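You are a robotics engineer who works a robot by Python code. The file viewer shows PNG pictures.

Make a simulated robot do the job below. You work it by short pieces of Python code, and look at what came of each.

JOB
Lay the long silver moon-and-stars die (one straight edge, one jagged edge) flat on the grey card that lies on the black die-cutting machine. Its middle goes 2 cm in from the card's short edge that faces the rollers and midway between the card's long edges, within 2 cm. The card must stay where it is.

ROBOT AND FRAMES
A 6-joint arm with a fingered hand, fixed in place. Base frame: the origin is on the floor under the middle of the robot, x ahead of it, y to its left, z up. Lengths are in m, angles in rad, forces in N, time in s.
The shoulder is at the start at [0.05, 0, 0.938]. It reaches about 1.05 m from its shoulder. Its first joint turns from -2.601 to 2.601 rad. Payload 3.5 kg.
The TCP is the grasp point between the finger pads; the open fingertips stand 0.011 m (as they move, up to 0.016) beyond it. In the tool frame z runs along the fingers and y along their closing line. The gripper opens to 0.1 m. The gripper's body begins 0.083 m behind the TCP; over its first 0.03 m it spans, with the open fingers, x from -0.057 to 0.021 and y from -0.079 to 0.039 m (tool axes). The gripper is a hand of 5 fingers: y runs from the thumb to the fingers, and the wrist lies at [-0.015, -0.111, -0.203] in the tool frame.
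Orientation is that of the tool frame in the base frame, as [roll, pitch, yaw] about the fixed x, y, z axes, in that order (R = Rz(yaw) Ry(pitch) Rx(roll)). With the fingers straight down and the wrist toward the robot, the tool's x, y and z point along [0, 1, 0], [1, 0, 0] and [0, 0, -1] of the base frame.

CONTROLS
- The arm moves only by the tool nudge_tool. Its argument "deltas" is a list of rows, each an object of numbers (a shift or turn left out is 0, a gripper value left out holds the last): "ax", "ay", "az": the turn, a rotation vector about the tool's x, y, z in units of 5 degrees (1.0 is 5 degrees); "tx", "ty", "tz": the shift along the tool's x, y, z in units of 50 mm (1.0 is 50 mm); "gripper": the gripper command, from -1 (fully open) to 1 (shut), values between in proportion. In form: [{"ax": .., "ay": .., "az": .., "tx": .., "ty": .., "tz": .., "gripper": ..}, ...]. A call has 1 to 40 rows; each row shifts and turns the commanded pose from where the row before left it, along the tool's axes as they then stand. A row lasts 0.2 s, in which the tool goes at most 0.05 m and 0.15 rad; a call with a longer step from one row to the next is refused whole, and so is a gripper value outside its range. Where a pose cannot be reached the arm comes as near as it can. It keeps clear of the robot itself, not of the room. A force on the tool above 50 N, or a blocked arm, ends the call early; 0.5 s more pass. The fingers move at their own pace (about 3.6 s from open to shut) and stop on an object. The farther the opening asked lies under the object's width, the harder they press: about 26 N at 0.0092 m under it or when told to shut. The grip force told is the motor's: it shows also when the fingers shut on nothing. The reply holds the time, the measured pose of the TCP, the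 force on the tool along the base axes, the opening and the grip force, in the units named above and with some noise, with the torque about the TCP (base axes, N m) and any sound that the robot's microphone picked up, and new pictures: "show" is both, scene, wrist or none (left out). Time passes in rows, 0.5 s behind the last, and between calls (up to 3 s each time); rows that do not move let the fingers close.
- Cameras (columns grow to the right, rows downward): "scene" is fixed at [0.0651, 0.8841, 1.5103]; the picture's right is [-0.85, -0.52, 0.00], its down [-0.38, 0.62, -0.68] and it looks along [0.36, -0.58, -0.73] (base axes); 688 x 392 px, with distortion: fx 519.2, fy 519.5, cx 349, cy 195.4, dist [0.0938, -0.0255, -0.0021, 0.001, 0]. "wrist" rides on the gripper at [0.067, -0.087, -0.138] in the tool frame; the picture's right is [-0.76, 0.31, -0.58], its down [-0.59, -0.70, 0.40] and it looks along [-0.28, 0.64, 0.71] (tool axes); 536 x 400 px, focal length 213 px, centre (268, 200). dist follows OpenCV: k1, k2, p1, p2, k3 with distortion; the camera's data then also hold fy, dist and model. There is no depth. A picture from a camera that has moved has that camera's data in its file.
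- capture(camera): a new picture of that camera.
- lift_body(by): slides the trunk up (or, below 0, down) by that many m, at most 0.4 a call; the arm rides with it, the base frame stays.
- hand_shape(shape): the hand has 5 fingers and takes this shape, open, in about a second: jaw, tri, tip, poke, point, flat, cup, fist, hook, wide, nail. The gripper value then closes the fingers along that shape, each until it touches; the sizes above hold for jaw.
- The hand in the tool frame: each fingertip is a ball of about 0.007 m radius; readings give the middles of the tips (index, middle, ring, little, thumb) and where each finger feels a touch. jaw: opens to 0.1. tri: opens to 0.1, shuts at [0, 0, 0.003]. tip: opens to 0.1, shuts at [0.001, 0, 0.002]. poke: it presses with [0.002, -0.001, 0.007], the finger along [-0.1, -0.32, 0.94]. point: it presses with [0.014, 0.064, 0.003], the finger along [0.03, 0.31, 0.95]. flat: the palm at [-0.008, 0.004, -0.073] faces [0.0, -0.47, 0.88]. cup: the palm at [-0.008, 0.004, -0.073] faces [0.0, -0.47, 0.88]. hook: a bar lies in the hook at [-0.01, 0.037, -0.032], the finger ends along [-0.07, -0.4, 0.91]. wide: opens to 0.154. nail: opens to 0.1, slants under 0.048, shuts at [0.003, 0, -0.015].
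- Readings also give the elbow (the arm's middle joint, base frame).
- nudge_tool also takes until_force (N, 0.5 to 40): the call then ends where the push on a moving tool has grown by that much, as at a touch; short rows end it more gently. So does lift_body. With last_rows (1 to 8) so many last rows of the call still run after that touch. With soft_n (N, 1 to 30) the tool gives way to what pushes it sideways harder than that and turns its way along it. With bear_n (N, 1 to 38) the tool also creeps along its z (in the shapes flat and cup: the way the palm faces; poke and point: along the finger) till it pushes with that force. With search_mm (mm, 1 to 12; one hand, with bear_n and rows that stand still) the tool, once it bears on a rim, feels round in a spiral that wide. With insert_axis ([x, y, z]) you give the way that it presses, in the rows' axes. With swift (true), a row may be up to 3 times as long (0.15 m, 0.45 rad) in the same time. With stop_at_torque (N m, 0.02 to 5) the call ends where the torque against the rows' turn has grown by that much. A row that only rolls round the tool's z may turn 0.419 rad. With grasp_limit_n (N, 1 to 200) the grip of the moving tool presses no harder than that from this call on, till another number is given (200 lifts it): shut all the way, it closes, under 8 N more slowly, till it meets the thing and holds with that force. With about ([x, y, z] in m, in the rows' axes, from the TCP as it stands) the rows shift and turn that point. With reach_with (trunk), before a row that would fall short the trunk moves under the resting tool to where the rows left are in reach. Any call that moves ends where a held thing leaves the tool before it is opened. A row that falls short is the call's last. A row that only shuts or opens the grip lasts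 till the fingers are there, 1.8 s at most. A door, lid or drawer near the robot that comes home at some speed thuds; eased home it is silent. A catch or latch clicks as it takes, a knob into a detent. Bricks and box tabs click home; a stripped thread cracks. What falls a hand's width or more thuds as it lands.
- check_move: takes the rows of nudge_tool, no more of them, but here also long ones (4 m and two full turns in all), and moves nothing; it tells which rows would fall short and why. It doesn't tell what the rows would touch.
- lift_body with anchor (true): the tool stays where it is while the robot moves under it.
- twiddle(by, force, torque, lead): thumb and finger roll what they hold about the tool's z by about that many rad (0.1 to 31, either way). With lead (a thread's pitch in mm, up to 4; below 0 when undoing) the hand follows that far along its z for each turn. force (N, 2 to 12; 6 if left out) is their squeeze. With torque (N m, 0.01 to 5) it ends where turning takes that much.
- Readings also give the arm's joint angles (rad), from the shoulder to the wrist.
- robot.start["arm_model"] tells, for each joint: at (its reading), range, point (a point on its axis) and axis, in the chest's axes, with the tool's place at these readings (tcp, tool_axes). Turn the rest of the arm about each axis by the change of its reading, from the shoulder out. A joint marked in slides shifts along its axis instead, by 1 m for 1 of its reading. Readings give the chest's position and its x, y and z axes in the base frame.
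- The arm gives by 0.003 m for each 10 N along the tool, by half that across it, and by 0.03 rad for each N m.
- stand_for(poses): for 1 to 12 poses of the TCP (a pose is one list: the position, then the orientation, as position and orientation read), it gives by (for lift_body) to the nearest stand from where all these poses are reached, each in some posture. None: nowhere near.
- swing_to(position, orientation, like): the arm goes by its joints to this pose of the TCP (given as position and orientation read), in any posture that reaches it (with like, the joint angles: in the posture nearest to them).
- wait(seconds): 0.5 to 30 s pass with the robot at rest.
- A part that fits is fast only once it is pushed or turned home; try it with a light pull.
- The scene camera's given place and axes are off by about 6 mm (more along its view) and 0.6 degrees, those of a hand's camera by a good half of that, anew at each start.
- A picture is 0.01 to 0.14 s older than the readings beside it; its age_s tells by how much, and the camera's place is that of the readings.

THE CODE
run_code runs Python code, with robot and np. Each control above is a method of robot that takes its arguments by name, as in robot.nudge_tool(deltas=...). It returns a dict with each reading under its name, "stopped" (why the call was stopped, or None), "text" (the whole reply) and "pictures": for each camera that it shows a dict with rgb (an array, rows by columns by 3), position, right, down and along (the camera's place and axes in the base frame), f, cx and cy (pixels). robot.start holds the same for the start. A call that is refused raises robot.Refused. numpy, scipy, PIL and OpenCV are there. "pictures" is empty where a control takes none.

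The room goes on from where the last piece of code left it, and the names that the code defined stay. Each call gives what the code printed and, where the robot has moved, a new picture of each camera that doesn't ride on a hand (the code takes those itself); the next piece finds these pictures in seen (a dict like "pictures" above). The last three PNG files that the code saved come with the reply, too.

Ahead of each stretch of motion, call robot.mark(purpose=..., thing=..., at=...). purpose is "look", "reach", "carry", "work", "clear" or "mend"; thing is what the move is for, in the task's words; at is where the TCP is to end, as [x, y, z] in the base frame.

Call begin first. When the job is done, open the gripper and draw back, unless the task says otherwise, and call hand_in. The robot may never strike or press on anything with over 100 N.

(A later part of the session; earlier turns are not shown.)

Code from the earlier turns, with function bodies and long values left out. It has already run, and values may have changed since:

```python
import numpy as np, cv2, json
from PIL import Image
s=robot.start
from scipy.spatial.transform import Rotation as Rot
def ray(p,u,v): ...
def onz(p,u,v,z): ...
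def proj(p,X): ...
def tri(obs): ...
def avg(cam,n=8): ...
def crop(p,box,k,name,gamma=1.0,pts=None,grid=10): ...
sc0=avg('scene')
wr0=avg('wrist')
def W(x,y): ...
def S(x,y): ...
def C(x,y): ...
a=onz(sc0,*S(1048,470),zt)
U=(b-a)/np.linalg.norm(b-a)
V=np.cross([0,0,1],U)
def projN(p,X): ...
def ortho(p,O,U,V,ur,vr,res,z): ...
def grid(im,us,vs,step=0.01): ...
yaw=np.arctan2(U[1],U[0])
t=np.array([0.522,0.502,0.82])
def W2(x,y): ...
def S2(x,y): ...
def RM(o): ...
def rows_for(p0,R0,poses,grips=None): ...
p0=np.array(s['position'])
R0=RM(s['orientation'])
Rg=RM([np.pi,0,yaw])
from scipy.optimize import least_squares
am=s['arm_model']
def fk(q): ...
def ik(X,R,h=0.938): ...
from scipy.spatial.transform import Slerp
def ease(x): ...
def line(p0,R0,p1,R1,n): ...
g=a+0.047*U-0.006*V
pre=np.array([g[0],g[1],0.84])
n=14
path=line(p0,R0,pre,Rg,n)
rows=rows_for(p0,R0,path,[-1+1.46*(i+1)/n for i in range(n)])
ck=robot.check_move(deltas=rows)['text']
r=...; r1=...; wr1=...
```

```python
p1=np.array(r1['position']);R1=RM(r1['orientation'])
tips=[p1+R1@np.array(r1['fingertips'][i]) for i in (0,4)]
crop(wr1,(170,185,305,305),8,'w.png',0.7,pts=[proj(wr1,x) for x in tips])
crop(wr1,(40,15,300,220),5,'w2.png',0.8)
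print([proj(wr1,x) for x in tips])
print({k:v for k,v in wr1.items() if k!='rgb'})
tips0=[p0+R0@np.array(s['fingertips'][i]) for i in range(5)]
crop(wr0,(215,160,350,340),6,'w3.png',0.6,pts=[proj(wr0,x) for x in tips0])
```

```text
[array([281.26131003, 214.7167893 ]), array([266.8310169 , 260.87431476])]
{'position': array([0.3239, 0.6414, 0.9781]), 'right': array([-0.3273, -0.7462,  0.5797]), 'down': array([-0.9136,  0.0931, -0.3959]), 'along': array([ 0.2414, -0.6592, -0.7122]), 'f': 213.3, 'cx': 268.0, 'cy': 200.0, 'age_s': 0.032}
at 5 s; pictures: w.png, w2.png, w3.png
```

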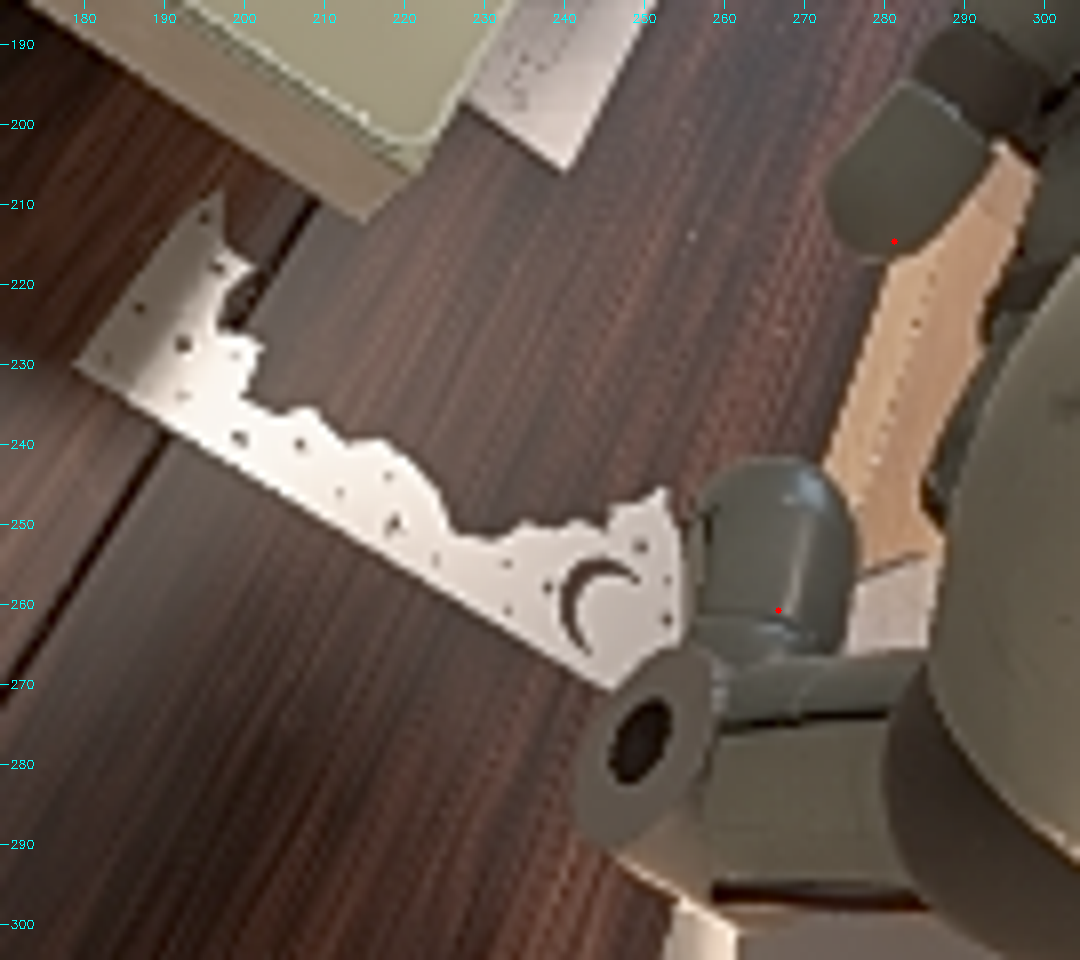

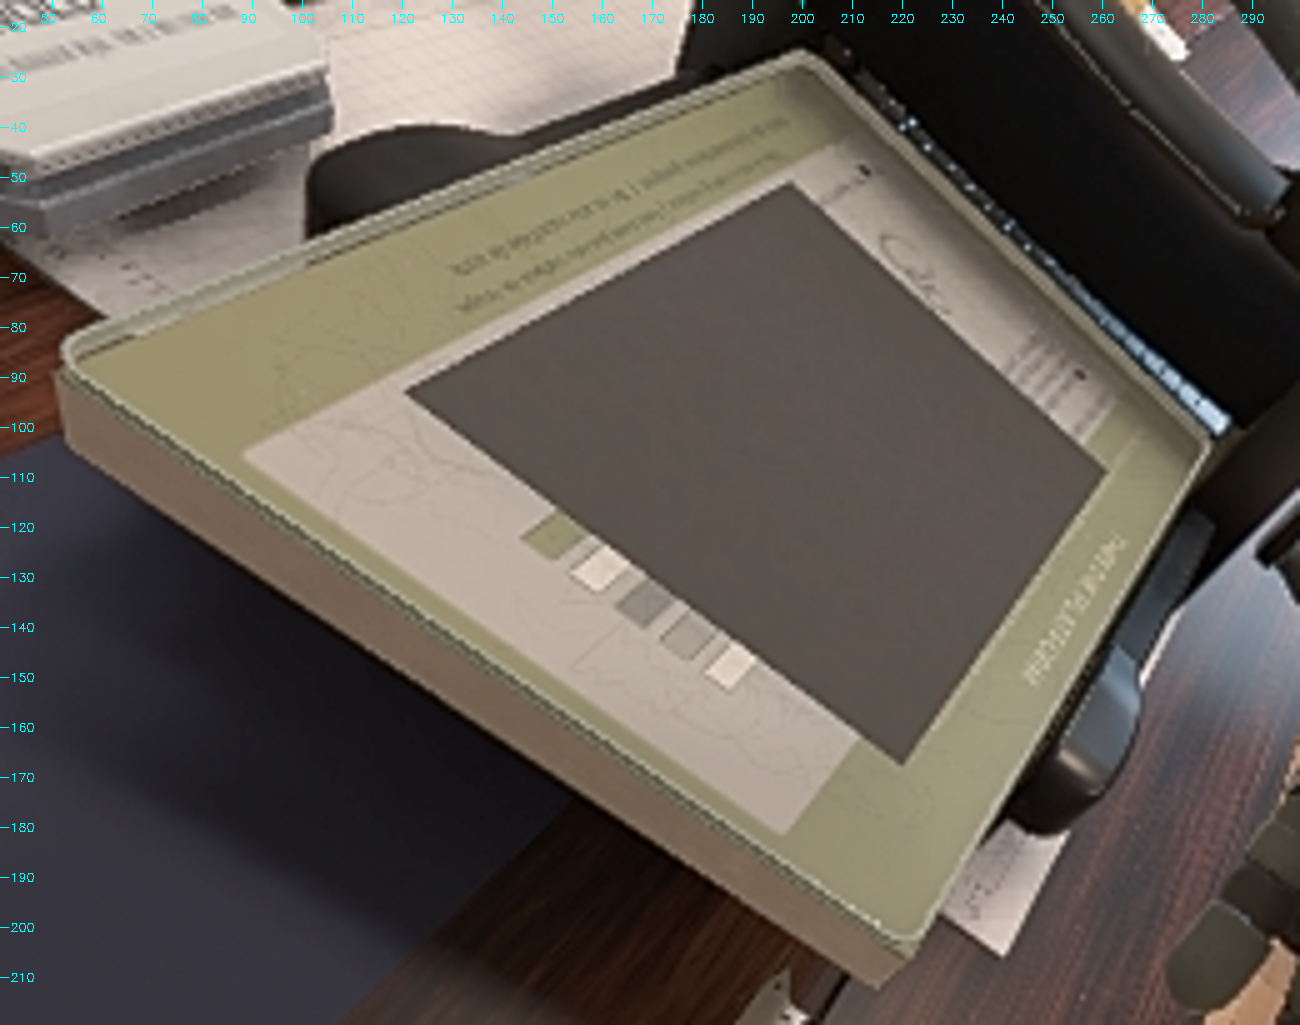

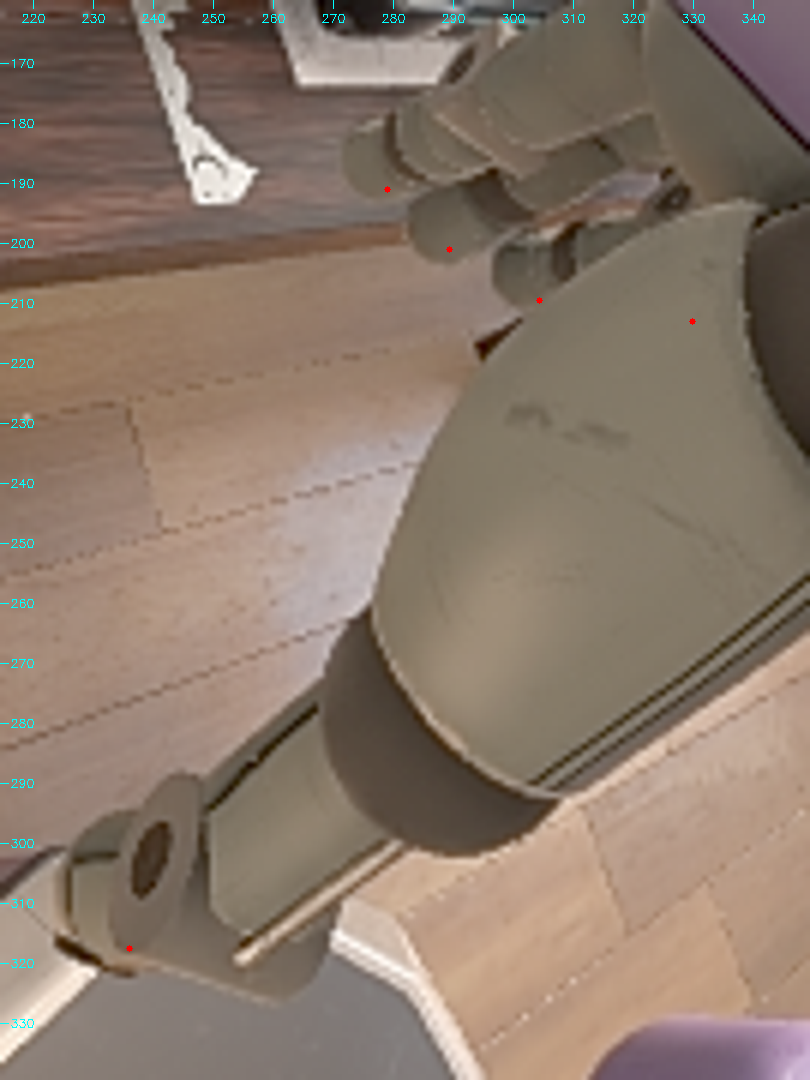

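```python
def A1(x,y): return (170+x/8-.5,185+y/8-.5)
def A2(x,y): return (40+x/5-.5,15+y/5-.5)
def A3(x,y): return (215+x/6-.5,160+y/6-.5)
def H(x,y): return (x/2-.5,y/2-.5)
views={'s':sc0,'w0':wr0,'w1':wr1}
obs={ # name:(plane,{view:px})
'die far straight':('d',{'s':S(212,634),'w0':W(144,648),'w1':A1(73,364)}),
'die near straight':('d',{'s':S(1046,470),'w0':W(248,982)}),
'die peak':('d',{'s':S(886,240),'w0':W(343,931),'w1':A1(667,484)}),
'die far tip':('d',{'s':S(192,385),'w0':W(250,660),'w1':A1(221,188)}),
'star mid':('d',{'s':S(621,520),'w1':A1(394,523)}),
'star a':('d',{'s':S(412,567),'w1':A1(239,438)}),
'star b':('d',{'s':S(290,539),'w1':A1(183,344)}),
'star c':('d',{'s':S(257,453),'w1':A1(218,268)}),
'star d':('d',{'s':S(898,326),'w1':A1(641,545)}),
'star e':('d',{'s':S(986,367),'w1':A1(667,619)}),
'star f':('d',{'s':S(476,529),'w1':A1(300,444)}),
'paper corner':('t',{'s':S(512,52),'w0':W(399,803),'w1':A1(566,174)}),
'card far-roller':('c',{'s':C(291,318),'w0':W(628,289),'w1':A2(789,181)}),
'card near-roller':('c',{'s':C(649,254),'w0':W(738,555),'w1':A2(1108,471)}),
'card near-out':('c',{'s':C(714,617),'w0':W(416,519),'w1':A2(903,766)}),
'card far-out':('c',{'s':C(315,697),'w0':W(299,207),'w1':A2(403,390)}),
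'label far':('l',{'s':C(301,800),'w0':W(200,177),'w1':A2(241,454)}),
'label near':('l',{'s':C(691,721),'w0':W(306,486),'w1':A2(785,835)}),
'plat near bottom':('b',{'s':C(818,752),'w0':W(299,625),'w1':A2(877,989)}),
'plat far bottom':('b',{'s':C(225,875),'w1':A2(67,443)}),
'blue near':('t',{'s':H(519,757),'w0':H(393,265),'w1':H(93,555)}),
}
tipobs=[('w1',tips[0],A1(884,203)),('w1',tips[1],A1(776,535)),('w0',tips0[0],A3(381,160)),('w0',tips0[1],A3(447,224)),('w0',tips0[2],A3(530,270))]
def corr(p,e):
    B=np.array([p['right'],p['down'],p['along']]).T
    u,_,vt=np.linalg.svd(B);B=u@vt
    B2=B@Rot.from_rotvec(e[3:6]).as_matrix()
    q=dict(p);q['position']=np.array(p['position'])+B@e[:3];q['right'],q['down'],q['along']=B2.T
    return q
def BA(tipw=1/1.5,known={}):
    names=list(obs);planes=['t','c','l','b'];vn=[v for v in views if v!='s']
    X0=[tri([(views[v],*px) for v,px in obs[k][1].items()])[0] for k in names]
    x0=np.r_[np.zeros(12),[.766,.818,.815,.797],np.zeros(6*len(vn)),np.array(X0)[:,:2].ravel()]
    def unpack(x):
        cams={'s':corr(sc0,x[:6])}
        for i,v in enumerate(vn): cams[v]=corr(views[v],x[6:12]+x[16+6*i:22+6*i])
        Z=dict(zip(planes,x[12:16]));Z['d']=Z['t']+0.001
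        xy=x[16+6*len(vn):].reshape(-1,2)
        return cams,Z,{k:np.r_[xy[i],Z[obs[k][0]]] for i,k in enumerate(names)}
    def f(x):
        cams,Z,X=unpack(x);r=[]
        for k in names:
            for v,px in obs[k][1].items(): r+=list((proj(cams[v],X[k])-px)/0.4)
        for v,T,px in tipobs: r+=list((proj(cams[v],T)-px)*tipw)
        r+=list(x[:3]/[.004,.004,.007])+list(x[3:6]/.007)+list(x[6:9]/.003)+list(x[9:12]/.005)
        for i in range(len(vn)): r+=list(x[16+6*i:19+6*i]/.0005)+list(x[19+6*i:22+6*i]/.0015)
        for k,z in known.items(): r.append((Z[k]-z)/.0005)
        return np.array(r)
    R=least_squares(f,x0,x_scale=1e-3,loss='soft_l1',f_scale=2)
    print('cost',R.cost,'scene',R.x[:6].round(4),'wrist',R.x[6:12].round(4),'z',R.x[12:16].round(4))
    return (R.x,)+unpack(R.x)
for tw in (0,1/1.5):
    xb,cams,Z,X=BA(tw)
    for k in ('die near straight','die far straight','star mid','card far-roller','card near-roller','plat near bottom'): print('  ',k,X[k].round(4))
    print([ (proj(cams[v],T)-px).round(1) for v,T,px in tipobs])
a=X['die near straight'];b=X['die far straight'];U=(b-a)/np.linalg.norm(b-a);V=np.cross([0,0,1],U)
print(np.degrees(np.arctan2(U[1],U[0])))
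i1,us,vs=ortho(cams['w1'],a,U,V,(-.02,.12),(-.05,.015),.00015,Z['d'])
i2,_,_=ortho(cams['s'],a,U,V,(-.02,.12),(-.05,.015),.00015,Z['d'])
Image.fromarray(np.vstack([grid(i1,us,vs),grid(i2,us,vs)])).save('o.png')
```

```text
cost 16.292375598738907 scene [-0.0005  0.0006  0.009  -0.0017 -0.0029  0.0003] wrist [ 0.0005  0.0035 -0.0036 -0.0051  0.0015  0.002 ] z [0.751  0.8108 0.8068 0.7912]
   die near straight [0.3047 0.5004 0.752 ]
   die far straight [0.375  0.5689 0.752 ]
   star mid [0.3435 0.5317 0.752 ]
   card far-roller [0.583  0.5148 0.8108]
   card near-roller [0.5103 0.4417 0.8108]
   plat near bottom [0.3766 0.5439 0.7912]
[array([ 0.4, -0.9]), array([-0.2,  1.7]), array([-0.2,  0.4]), array([-1.1, -0.2]), array([-0.2,  0.4])]
cost 17.234891594705704 scene [-0.0004  0.0008  0.0078 -0.0017 -0.0031 -0.0001] wrist [ 0.0003  0.0038 -0.0043 -0.0045  0.0015  0.0018] z [0.7511 0.811  0.8069 0.7914]
   die near straight [0.3044 0.5008 0.7521]
   die far straight [0.3746 0.5694 0.7521]
   star mid [0.3431 0.5321 0.7521]
   card far-roller [0.5829 0.5154 0.811 ]
   card near-roller [0.5101 0.4422 0.811 ]
   plat near bottom [0.3762 0.5444 0.7914]
[array([ 0.5, -1.3]), array([-0.,  1.]), array([0.1, 0.3]), array([-0.9, -0.4]), array([-0. ,  0.2])]
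44.2946298246665
at 5 s; pictures: o.png
```

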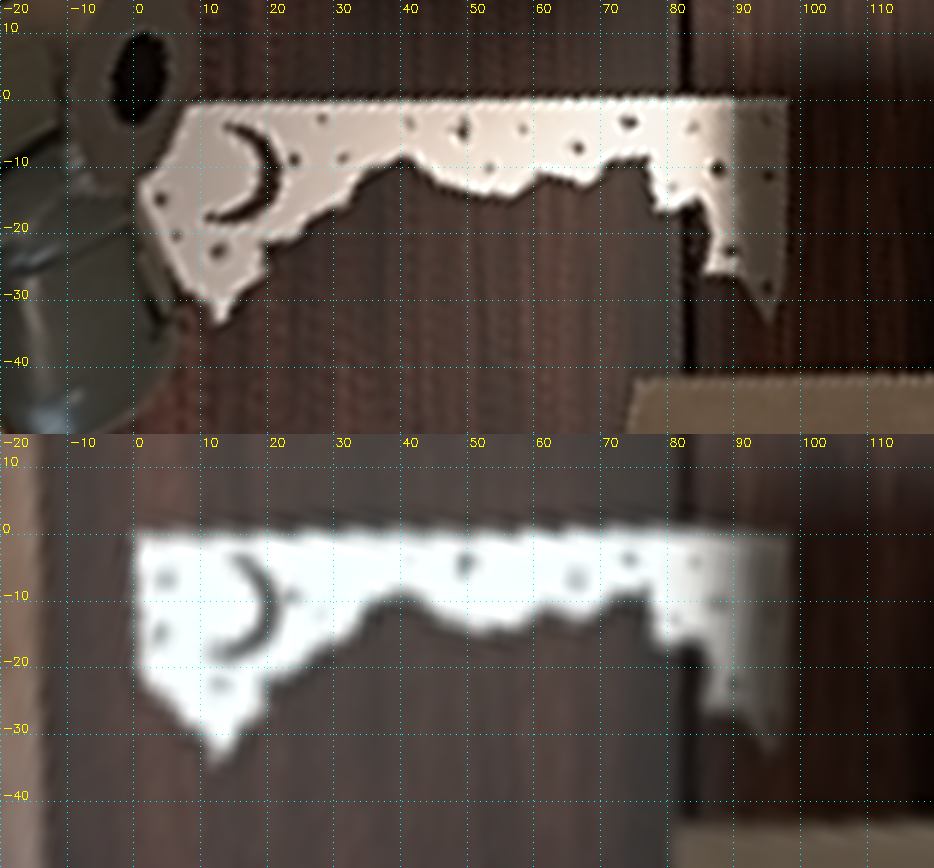

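```python
m=(i2.astype(float).mean(2)>175)|((us[None,:]>0.085)&(us[None,:]<0.098)&(vs[:,None]>-0.034)&(i1[...,1]>48))
print('centroid',(m*us[None,:]).sum()/m.sum(),(m*vs[:,None]).sum()/m.sum())
yaw=np.arctan2(U[1],U[0]);Rg=RM([np.pi,0,yaw])
gp=a+0.0485*U-0.0068*V
mid=np.array([0.0024,-0.0005,0])
G=gp-Rg@mid
cmdp,cmdR=path[-1]
def go(poses,grips=None,**kw):
    global cmdp,cmdR
    r=robot.nudge_tool(deltas=rows_for(cmdp,cmdR,poses,grips),**kw)
    cmdp,cmdR=np.array(poses[-1][0],float),poses[-1][1]
    print(r['text']);return r
robot.mark(purpose='reach',thing='long silver moon-and-stars die',at=[float(G[0]),float(G[1]),0.744])
r2=go(line(cmdp,cmdR,[G[0],G[1],0.758],Rg,7))
print(G)
views['w2']=wr2=avg('wrist')
c2=corr(wr2,xb[6:12])
p2=np.array(r2['position']);R2=RM(r2['orientation'])
tips2=[p2+R2@np.array(r2['fingertips'][i]) for i in (0,4)]
crop(wr2,(180,160,330,300),7,'w.png',0.7,pts=[proj(c2,x) for x in tips2]+[proj(c2,X[k]) for k in X if obs[k][0]=='d'])
Image.fromarray(wr2['rgb']).resize((536*2,400*2),Image.LANCZOS).save('wrist.png')
```

```text
centroid 0.05066741965654347 -0.009131066353173603
t: 6.5
position: [0.3429, 0.5251, 0.7589]
orientation: [3.141, 0.002, 0.769]
ft_force: [-0.4, -0.1, -0.6]
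wrist_torque: [0.02, -0.01, 0.02]
gripper_width: 0.0282
finger_force: 0.0
shape: nail
fingertips: [[0.0025, 0.0206, -0.014], [-0.0089, -0.011, -0.0318], [-0.0238, -0.0174, -0.0408], [-0.0332, -0.0161, -0.0483], [0.0019, -0.0222, -0.0159]]
joint angles: [-1.237, 1.611, 0.0, 0.148, -0.597, -1.88, 1.929]
elbow: [0.2231, 0.4999, 0.9559]
joints allow a turn about the tool's z of: [0.175, -3.142]
trunk travel left (down, up): [-0.433, 0.277]
chest position: [-0.0008, 0.0015, 0.9379]
chest axes: [[1.0, 0.0, 0.0], [0.0, 1.0, -0.0021], [0.0, 0.0021, 1.0]]
[0.34246964 0.52781552 0.75211676]
at 7 s; pictures: scene, w.png, wrist.png
```

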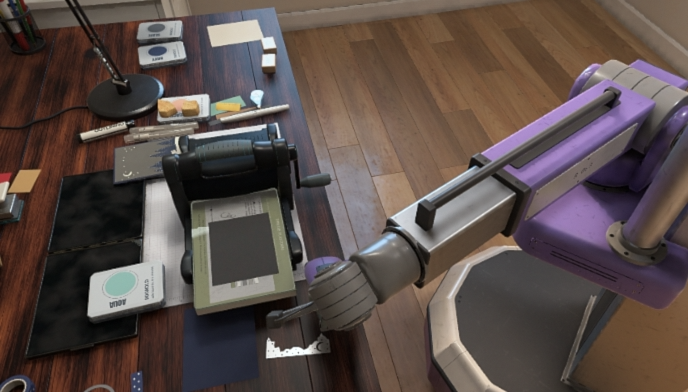

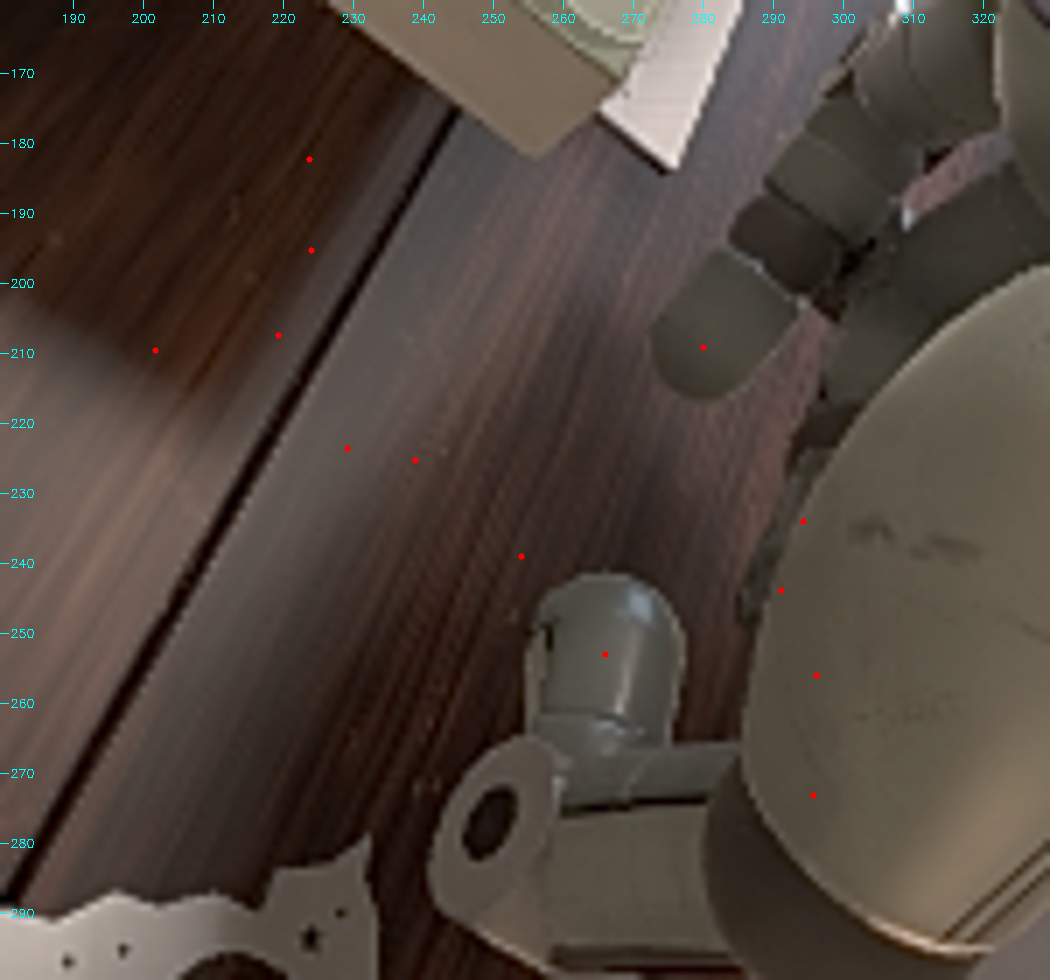

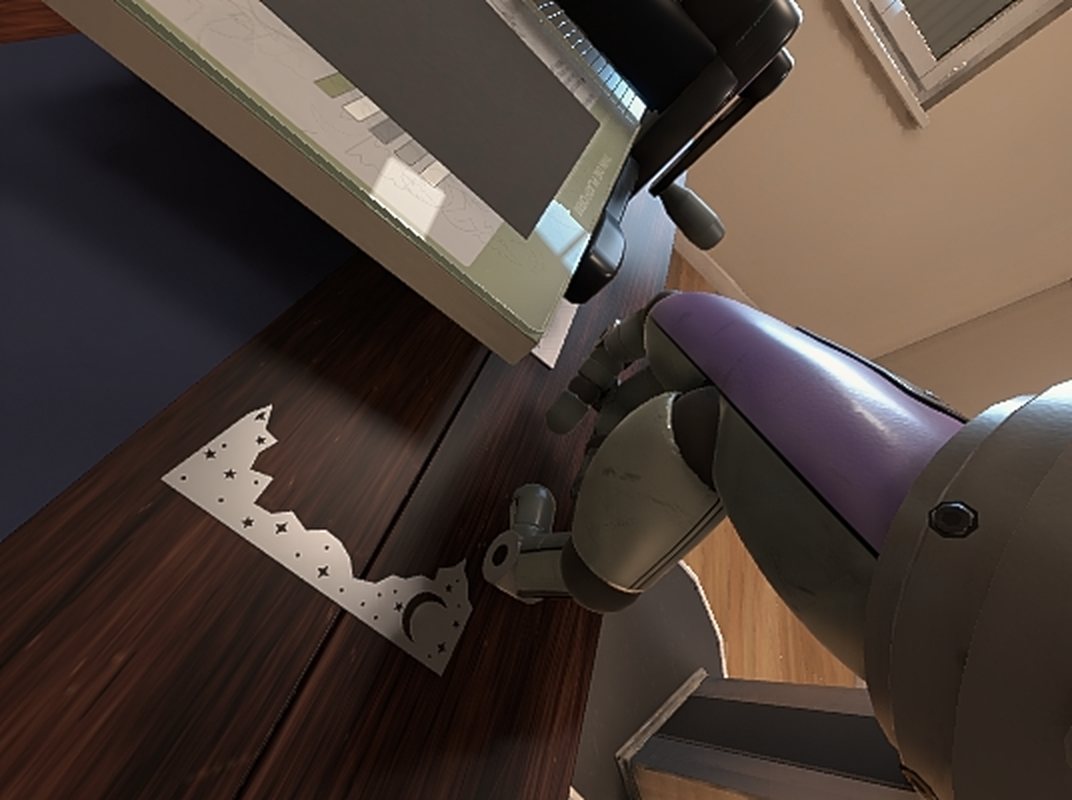

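```python
sc2=avg('scene');wr2b=avg('wrist')
print('wrist diff',np.abs(wr2b['rgb'].astype(int)-wr2['rgb'])[190:345,70:245].max())
crop(wr2b,(70,190,250,350),6,'w.png',0.7)
crop(sc2,(255,320,345,375),14,'s.png',0.8)
crop(wr2b,(200,40,330,200),6,'w2.png',0.7,pts=[proj(c2,X[k]) for k in X if obs[k][0]!='d'])
```

```text
wrist diff 7
at 7 s; pictures: w.png, s.png, w2.png
```

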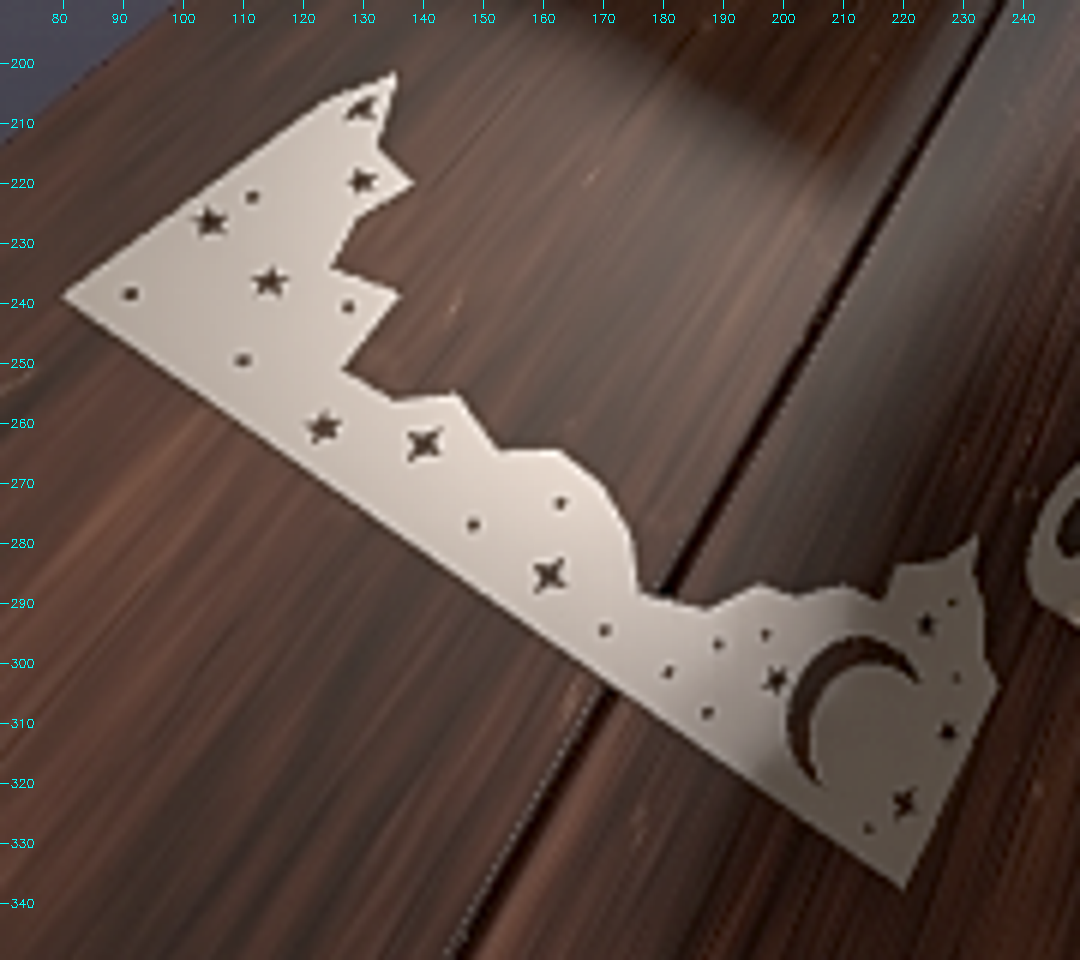

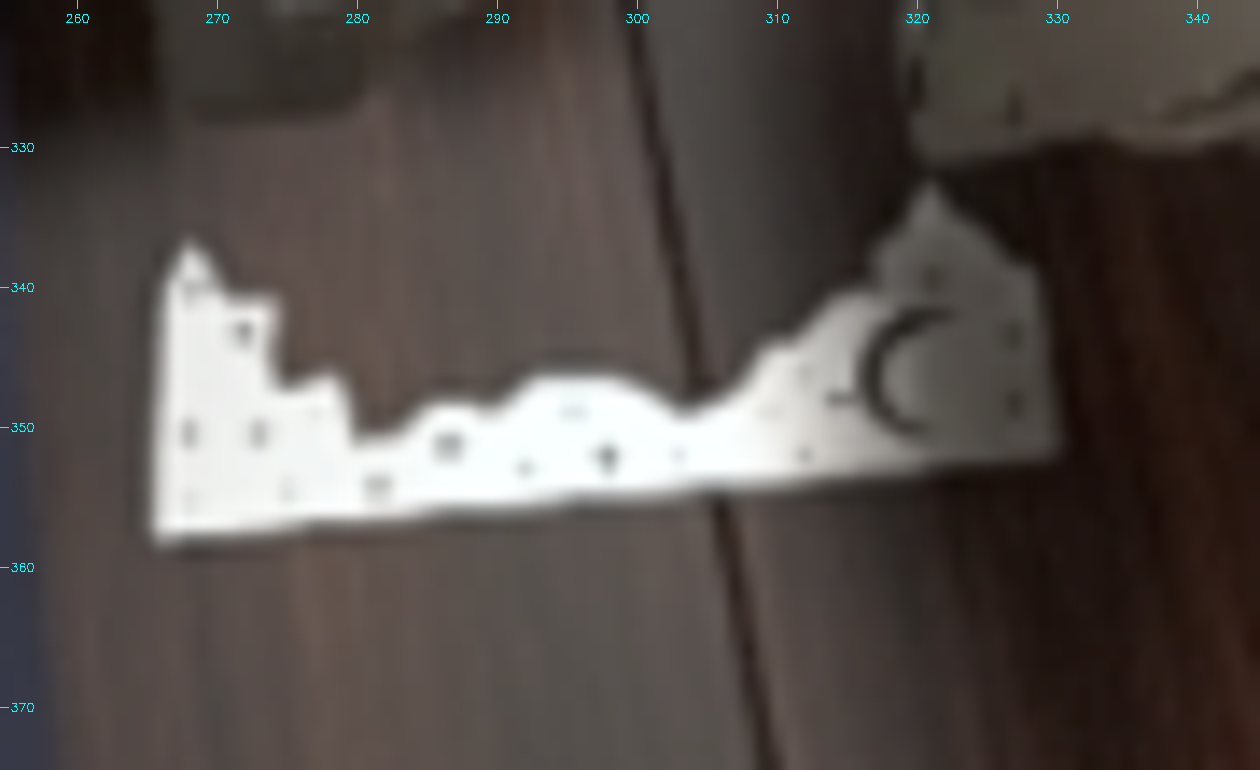

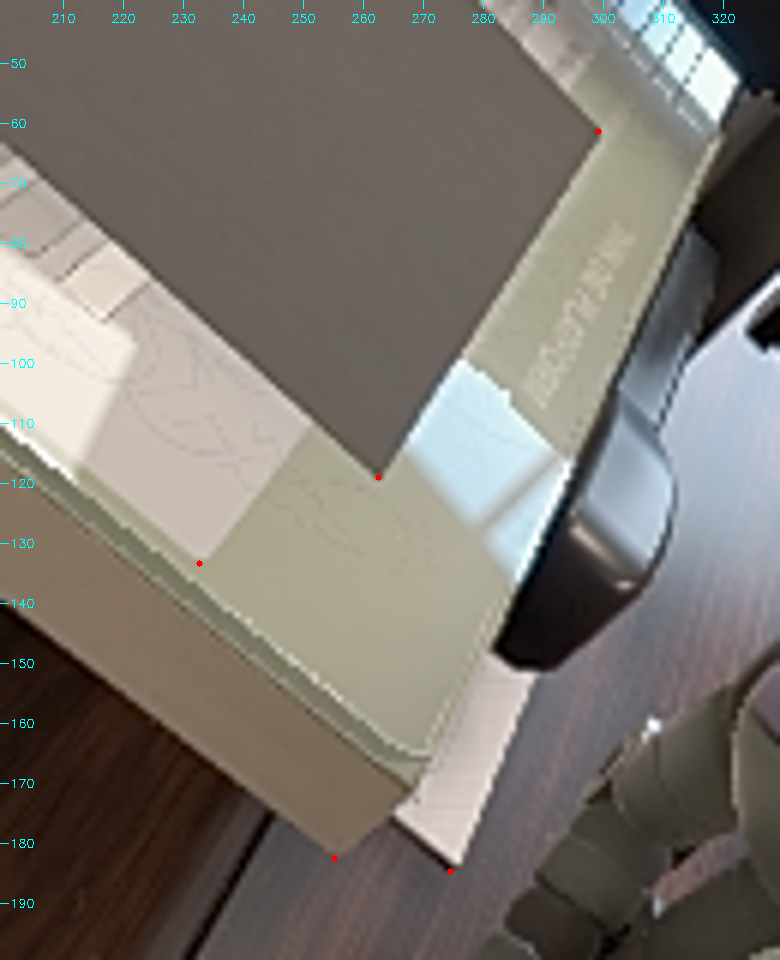

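```python
def B1(x,y): return (70+x/6-.5,190+y/6-.5)
def B2(x,y): return (200+x/6-.5,40+y/6-.5)
def S3(x,y): return (255+x/14-.5,320+y/14-.5)
obs['card near-roller'][1]['w2']=B2(602,131);obs['card near-out'][1]['w2']=B2(381,479)
obs['label near'][1]['w2']=B2(204,564);obs['plat near bottom'][1]['w2']=B2(337,856);obs['paper corner'][1]['w2']=B2(459,868)
obs.update({
'n far':('d',{'s':S3(150,546),'w2':B1(60,297)}),
'n near':('d',{'s':S3(1062,458),'w2':B1(904,891)}),
'n peak':('d',{'s':S3(932,178),'w2':B1(977,533)}),
'n tip':('d',{'s':S3(190,234),'w2':B1(397,70)}),
'n mid':('d',{'s':S3(607,458),'w2':B1(549,574)}),
'n a':('d',{'s':S3(377,486),'w2':B1(324,427)}),
'n b':('d',{'s':S3(259,434),'w2':B1(269,282)}),
'n c':('d',{'s':S3(243,330),'w2':B1(362,181)}),
'n f':('d',{'s':S3(449,445),'w2':B1(424,443)}),
'n g':('d',{'s':S3(1015,403),'w2':B1(904,802)}),
})
xb,cams,Z,X=BA()
a_old,U_old,V_old=a,U,V
a=X['n near'];b=X['n far'];U=(b-a)/np.linalg.norm(b-a);V=np.cross([0,0,1],U)
yaw=np.arctan2(U[1],U[0]);Rg=RM([np.pi,0,yaw]);print(a,b,np.linalg.norm(b-a),np.degrees(yaw))
i1,us,vs=ortho(cams['w2'],a,U,V,(-.02,.12),(-.05,.015),.00015,Z['d'])
Image.fromarray(grid(i1,us,vs)).save('o.png')
outl=[(60,297),(330,99),(397,70),(380,146),(415,183),(357,220),(333,267),(402,294),(343,369),(393,401),(455,393),(499,449),(558,450),(603,481),(630,529),(639,593),(672,596),(709,607),(759,583),(794,595),(845,585),(884,599),(896,566),(945,560),(977,533),(986,655),(999,686),(904,891)]
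O=np.array([onz(cams['w2'],*B1(*q),Z['d']) for q in outl]);Ouv=np.c_[(O-a)@U,(O-a)@V]
print((Ouv*1000).round(1).tolist())
mm=cv2.moments((Ouv*1000).astype(np.float32));print('centroid',mm['m10']/mm['m00'],mm['m01']/mm['m00'],mm['m00'])
gp=a+0.050*U-0.0068*V;G=gp-Rg@mid;print(gp,G,G-p2)
for z in (.74,.765,.8,.82,.83): print(z,ik(np.r_[G[:2],z],Rg))
```

```text
cost 25.606249043138757 scene [-0.0008  0.0011  0.008  -0.0014 -0.0024 -0.0006] wrist [ 0.0002  0.0037 -0.0042 -0.0061  0.0011  0.0012] z [0.7506 0.8105 0.8065 0.7909]
[0.28923688 0.58051892 0.75155315] [0.3674561  0.63962877 0.75155315] 0.09804193994451776 37.07814958585559
[[98.0, -0.0], [97.4, -27.5], [95.5, -34.2], [90.7, -26.9], [85.6, -26.1], [86.6, -19.9], [84.7, -15.1], [78.4, -16.9], [77.0, -8.5], [71.6, -8.8], [67.9, -12.6], [61.1, -10.9], [56.6, -14.0], [51.1, -14.2], [45.8, -12.1], [41.1, -7.9], [38.2, -9.4], [34.3, -10.6], [31.4, -15.3], [27.5, -16.4], [23.2, -20.3], [18.5, -21.6], [19.4, -25.2], [14.6, -29.1], [12.9, -33.9], [4.4, -23.5], [1.2, -21.7], [0.0, -0.0]]
centroid 46.9991050591122 -10.489437417390041 1721.4982055851776
[0.33322732 0.60523897 0.75155315] [0.33161402 0.60339309 0.75155315] [-0.01128598  0.07829309 -0.00734685]
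0.74 (array([-1.284,  1.576,  0.   ,  0.234, -0.547, -1.942,  2.101]), np.float64(0.0))
0.765 (array([-1.284,  1.611,  0.   ,  0.235, -0.555, -1.972,  2.081]), np.float64(0.0))
0.8 (array([-1.284,  1.66 ,  0.   ,  0.237, -0.566, -2.014,  2.053]), np.float64(0.0))
0.82 (array([-1.284,  1.687, -0.   ,  0.239, -0.574, -2.037,  2.036]), np.float64(0.0))
0.83 (array([-1.284,  1.701,  0.   ,  0.24 , -0.577, -2.049,  2.028]), np.float64(0.0))
at 7 s; pictures: o.png
```

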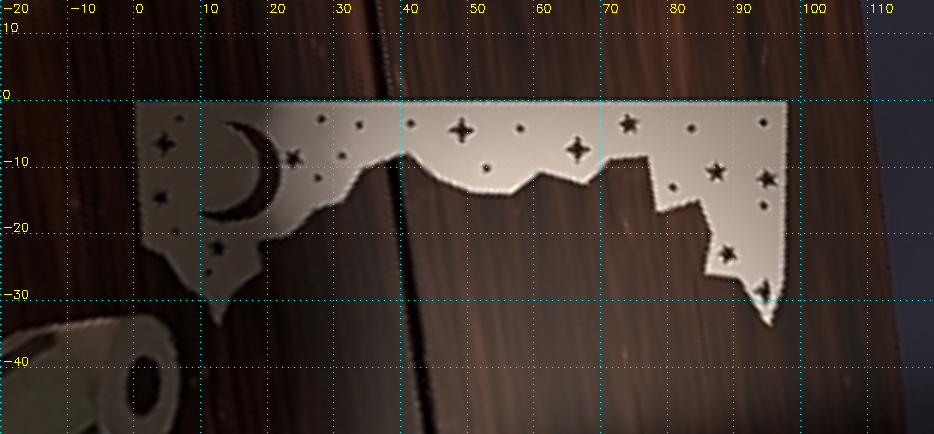

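```python
gp=a+0.0515*U-0.007*V;G=gp-Rg@mid
cmdp,cmdR=p2,R2
n=7
pa=line(cmdp,cmdR,[G[0],G[1],0.755],Rg,n)
pa=[(q+[0,0,0.011*np.sin(np.pi*(i+1)/n)],Q) for i,(q,Q) in enumerate(pa)]
ck=robot.check_move(deltas=rows_for(cmdp,cmdR,pa))['text'];print(ck)
if ck.startswith('every row'):
    robot.mark(purpose='reach',thing='long silver moon-and-stars die',at=[float(G[0]),float(G[1]),0.744])
    r3=go(pa);print(G,yaw)
    wr3=avg('wrist');c3=corr(wr3,xb[6:12])
    p3=np.array(r3['position']);R3=RM(r3['orientation'])
    tips3=[p3+R3@np.array(r3['fingertips'][i]) for i in (0,4)]
    print([np.round([(x-a)@U,(x-a)@V,x[2]],4) for x in tips3])
    crop(wr3,(180,160,330,300),7,'w.png',0.6,pts=[proj(c3,x) for x in tips3]+[proj(c3,x) for x in O]+[proj(c3,np.r_[x[:2],Z['t']]) for x in tips3])
```

```text
every row is in reach
fingertips at the last pose, as now bent (base frame): [[0.349, 0.59, 0.769], [0.32, 0.608, 0.787], [0.304, 0.604, 0.796], [0.297, 0.598, 0.804], [0.322, 0.624, 0.771]]
t: 8.3
position: [0.3339, 0.6059, 0.7535]
orientation: [-3.138, 0.0, 0.649]
ft_force: [1.4, 0.4, -0.2]
wrist_torque: [-0.04, 0.03, 0.03]
gripper_width: 0.0281
finger_force: 0.1
shape: nail
fingertips: [[0.0025, 0.0206, -0.014], [-0.0089, -0.011, -0.0318], [-0.0238, -0.0174, -0.0408], [-0.0332, -0.0161, -0.0483], [0.0019, -0.0222, -0.0159]]
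joint angles: [-1.279, 1.602, 0.0, 0.232, -0.55, -1.957, 2.082]
elbow: [0.2271, 0.5849, 0.957]
joints allow a turn about the tool's z of: [0.0, -4.189]
trunk travel left (down, up): [-0.433, 0.277]
chest position: [-0.0009, 0.0016, 0.9379]
chest axes: [[1.0, 0.0, 0.0001], [0.0, 1.0, -0.0023], [-0.0001, 0.0023, 1.0]]
[0.33293132 0.60413789 0.75155315] 0.6471357908201519
[array([ 0.0535, -0.0273,  0.7674]), array([0.0528, 0.0155, 0.7695])]
at 8 s; pictures: scene, w.png
```

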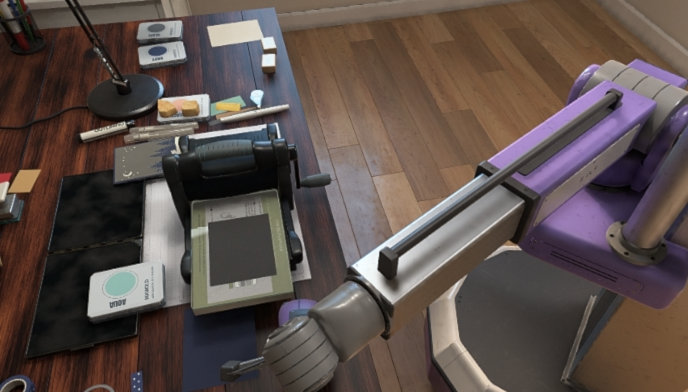

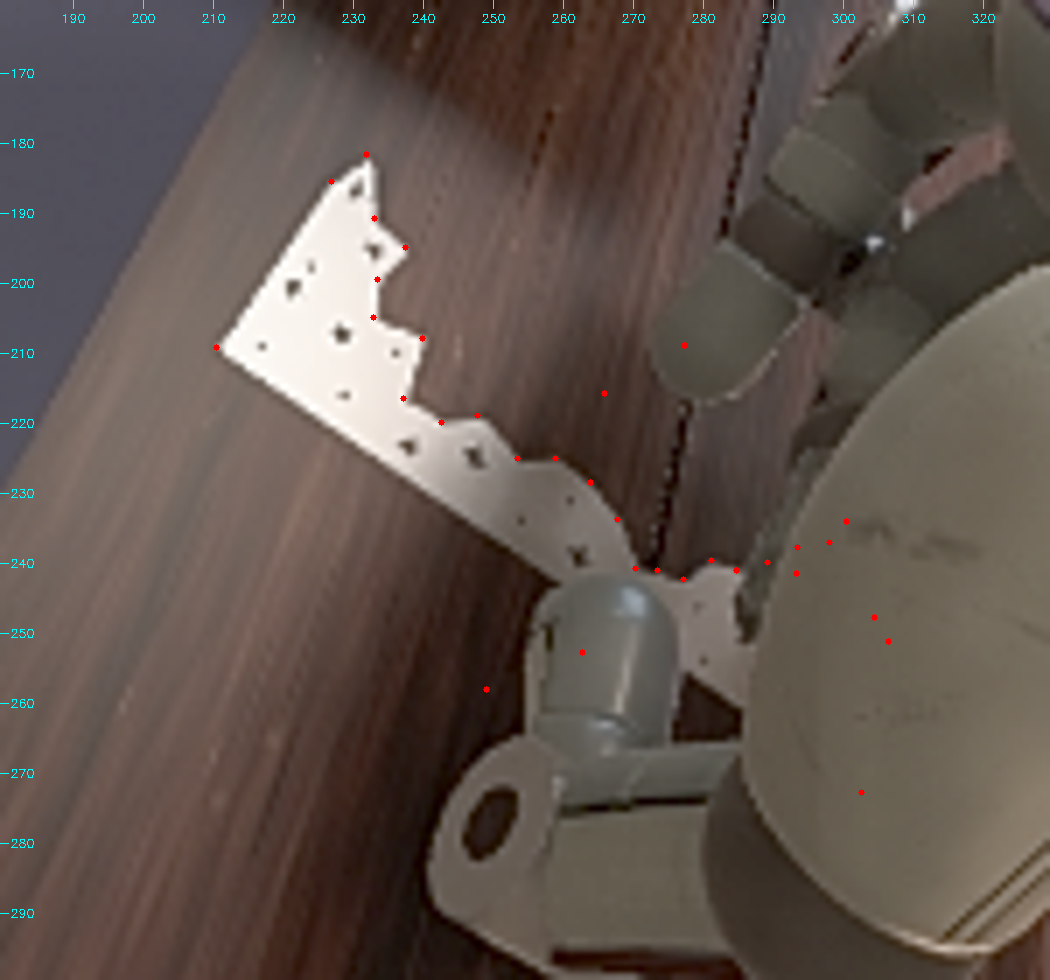

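```python
w0=s['pictures']['wrist']
def camB(p):
    B=np.array([p['right'],p['down'],p['along']]).T;u,_,vt=np.linalg.svd(B);return u@vt
Rtc=R0.T@camB(w0);ttc=R0.T@(w0['position']-p0)
def now():
    p=robot.capture(camera='wrist')['pictures']['wrist'];R=camB(p)@Rtc.T;return p['position']-R@ttc,R
print(robot.capture(camera='wrist')['text'])
cmdp,cmdR=now();print(cmdp,Rot.from_matrix(cmdR).as_euler('xyz'),G)
zs=np.arange(cmdp[2]-0.003,0.735,-0.002)
r4=go([([G[0],G[1],z],Rg) for z in zs],until_force=3)
print(now())
wr4=avg('wrist');c4=corr(wr4,xb[6:12]);p4,R4=now()
tips4=[p4+R4@np.array(r4['fingertips'][i]) for i in (0,4)]
print([np.round([(x-a)@U,(x-a)@V,x[2]],4) for x in tips4])
crop(wr4,(180,160,330,300),7,'w.png',0.6,pts=[proj(c4,x) for x in tips4]+[proj(c4,x) for x in O])
```

```text
taken
[0.3332975  0.60493162 0.75601697] [-3.13790142e+00 -2.55231874e-04  6.51090692e-01] [0.33293132 0.60413789 0.75155315]
t: 10.3
position: [0.3331, 0.6049, 0.744]
orientation: [3.131, -0.001, 0.648]
ft_force: [1.0, -0.2, 2.8]
wrist_torque: [0.0, -0.01, 0.0]
gripper_width: 0.0281
finger_force: 0.1
shape: nail
fingertips: [[0.0022, 0.0205, -0.0146], [-0.0089, -0.011, -0.0318], [-0.0238, -0.0174, -0.0408], [-0.0332, -0.0161, -0.0483], [0.0019, -0.0222, -0.0159]]
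touch: [[0.0048, 0.0204, -0.0063], -, -, -, -]
joint angles: [-1.281, 1.585, 0.0, 0.232, -0.555, -1.95, 2.089]
elbow: [0.2248, 0.5902, 0.9484]
joints allow a turn about the tool's z of: [0.0, -4.189]
trunk travel left (down, up): [-0.433, 0.277]
chest position: [-0.0009, 0.0014, 0.9379]
chest axes: [[1.0, 0.0, 0.0002], [0.0, 1.0, -0.0021], [-0.0002, 0.0021, 1.0]]
stopped in row 7: the force on the tool changed by as much as was asked; the commanded pose now lies on the row's line, as far along as the tool got
(array([0.33191236, 0.60437954, 0.74481395]), array([[ 7.96238470e-01,  6.04962115e-01,  5.01384584e-03],
       [ 6.04982814e-01, -7.96215218e-01, -6.09269771e-03],
       [ 3.06249071e-04,  7.88453087e-03, -9.99968870e-01]]))
[array([ 0.0507, -0.0271,  0.7596]), array([0.0503, 0.0156, 0.7605])]
at 10 s; pictures: scene, w.png
```

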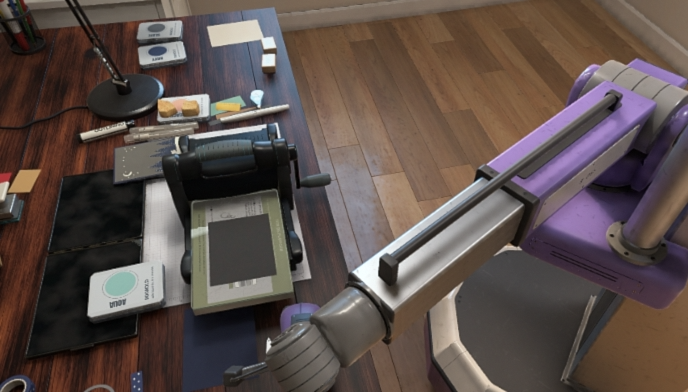

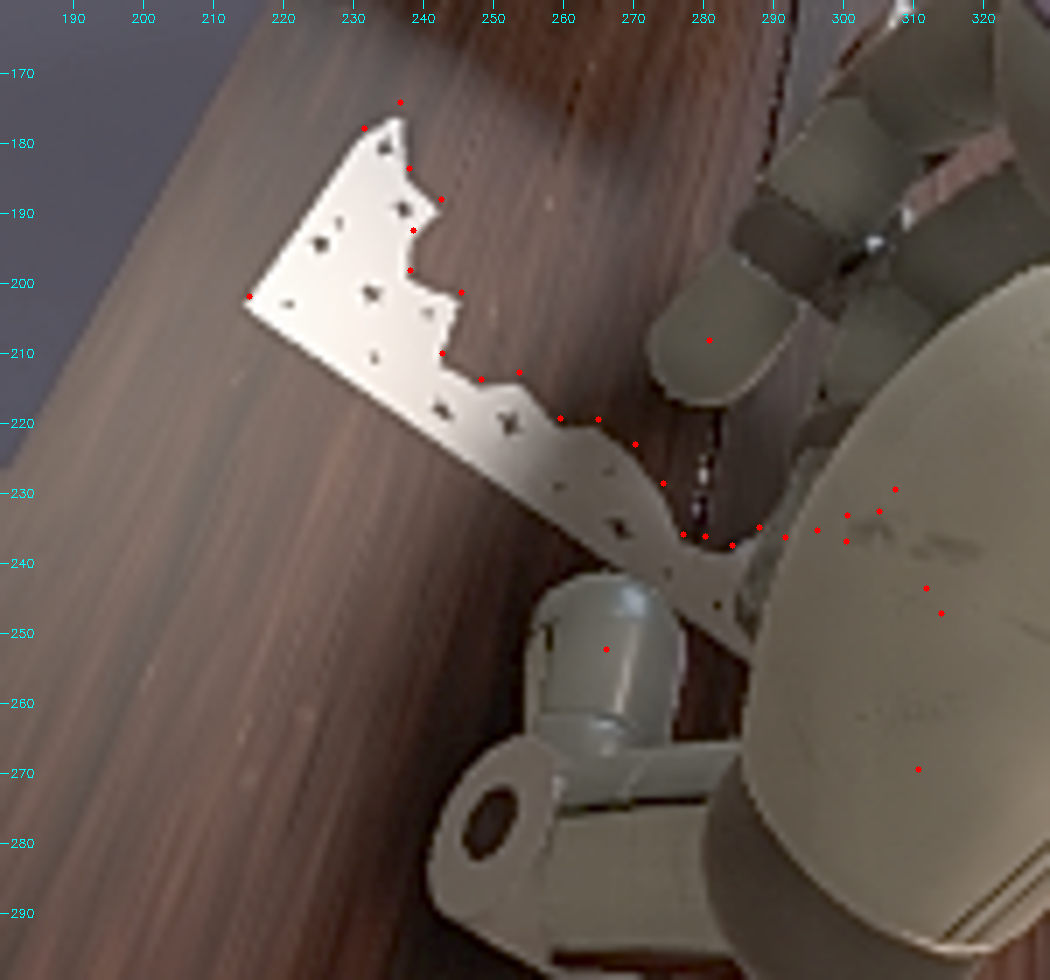

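```python
r5=robot.nudge_tool(deltas=[{'gripper':1.0},{},{}],grasp_limit_n=5,bear_n=3);print(r5['text'])
wr5=avg('wrist');c5=corr(wr5,xb[6:12]);p5,R5=now()
tips5=[p5+R5@np.array(r5['fingertips'][i]) for i in (0,4)]
print([np.round([(x-a)@U,(x-a)@V,x[2]],4) for x in tips5])
crop(wr5,(180,160,330,300),7,'w.png',0.6,pts=[proj(c5,x) for x in tips5]+[proj(c5,x) for x in O])
```

```text
t: 12.7
position: [0.3338, 0.6042, 0.7425]
orientation: [3.138, 0.001, 0.649]
ft_force: [0.6, 0.1, 1.6]
mean force: [0.08, -0.15, 1.97]
wrist_torque: [-0.03, 0.0, -0.01]
gripper_width: 0.0002
finger_force: 3.2
shape: nail
fingertips: [[0.0046, 0.0047, -0.017], [-0.0079, -0.0131, -0.0358], [-0.0231, -0.0168, -0.0437], [-0.0331, -0.017, -0.0521], [0.0017, -0.0073, -0.0158]]
joint angles: [-1.281, 1.583, 0.0, 0.232, -0.553, -1.946, 2.091]
elbow: [0.224, 0.5822, 0.9464]
joints allow a turn about the tool's z of: [0.0, -4.189]
trunk travel left (down, up): [-0.433, 0.277]
chest position: [-0.0009, 0.0015, 0.9378]
chest axes: [[1.0, 0.0, 0.0002], [0.0, 1.0, -0.0021], [-0.0002, 0.0021, 1.0]]
[array([ 0.0539, -0.0126,  0.7603]), array([ 5.10e-02, -6.00e-04,  7.59e-01])]
at 13 s; pictures: scene, w.png
```

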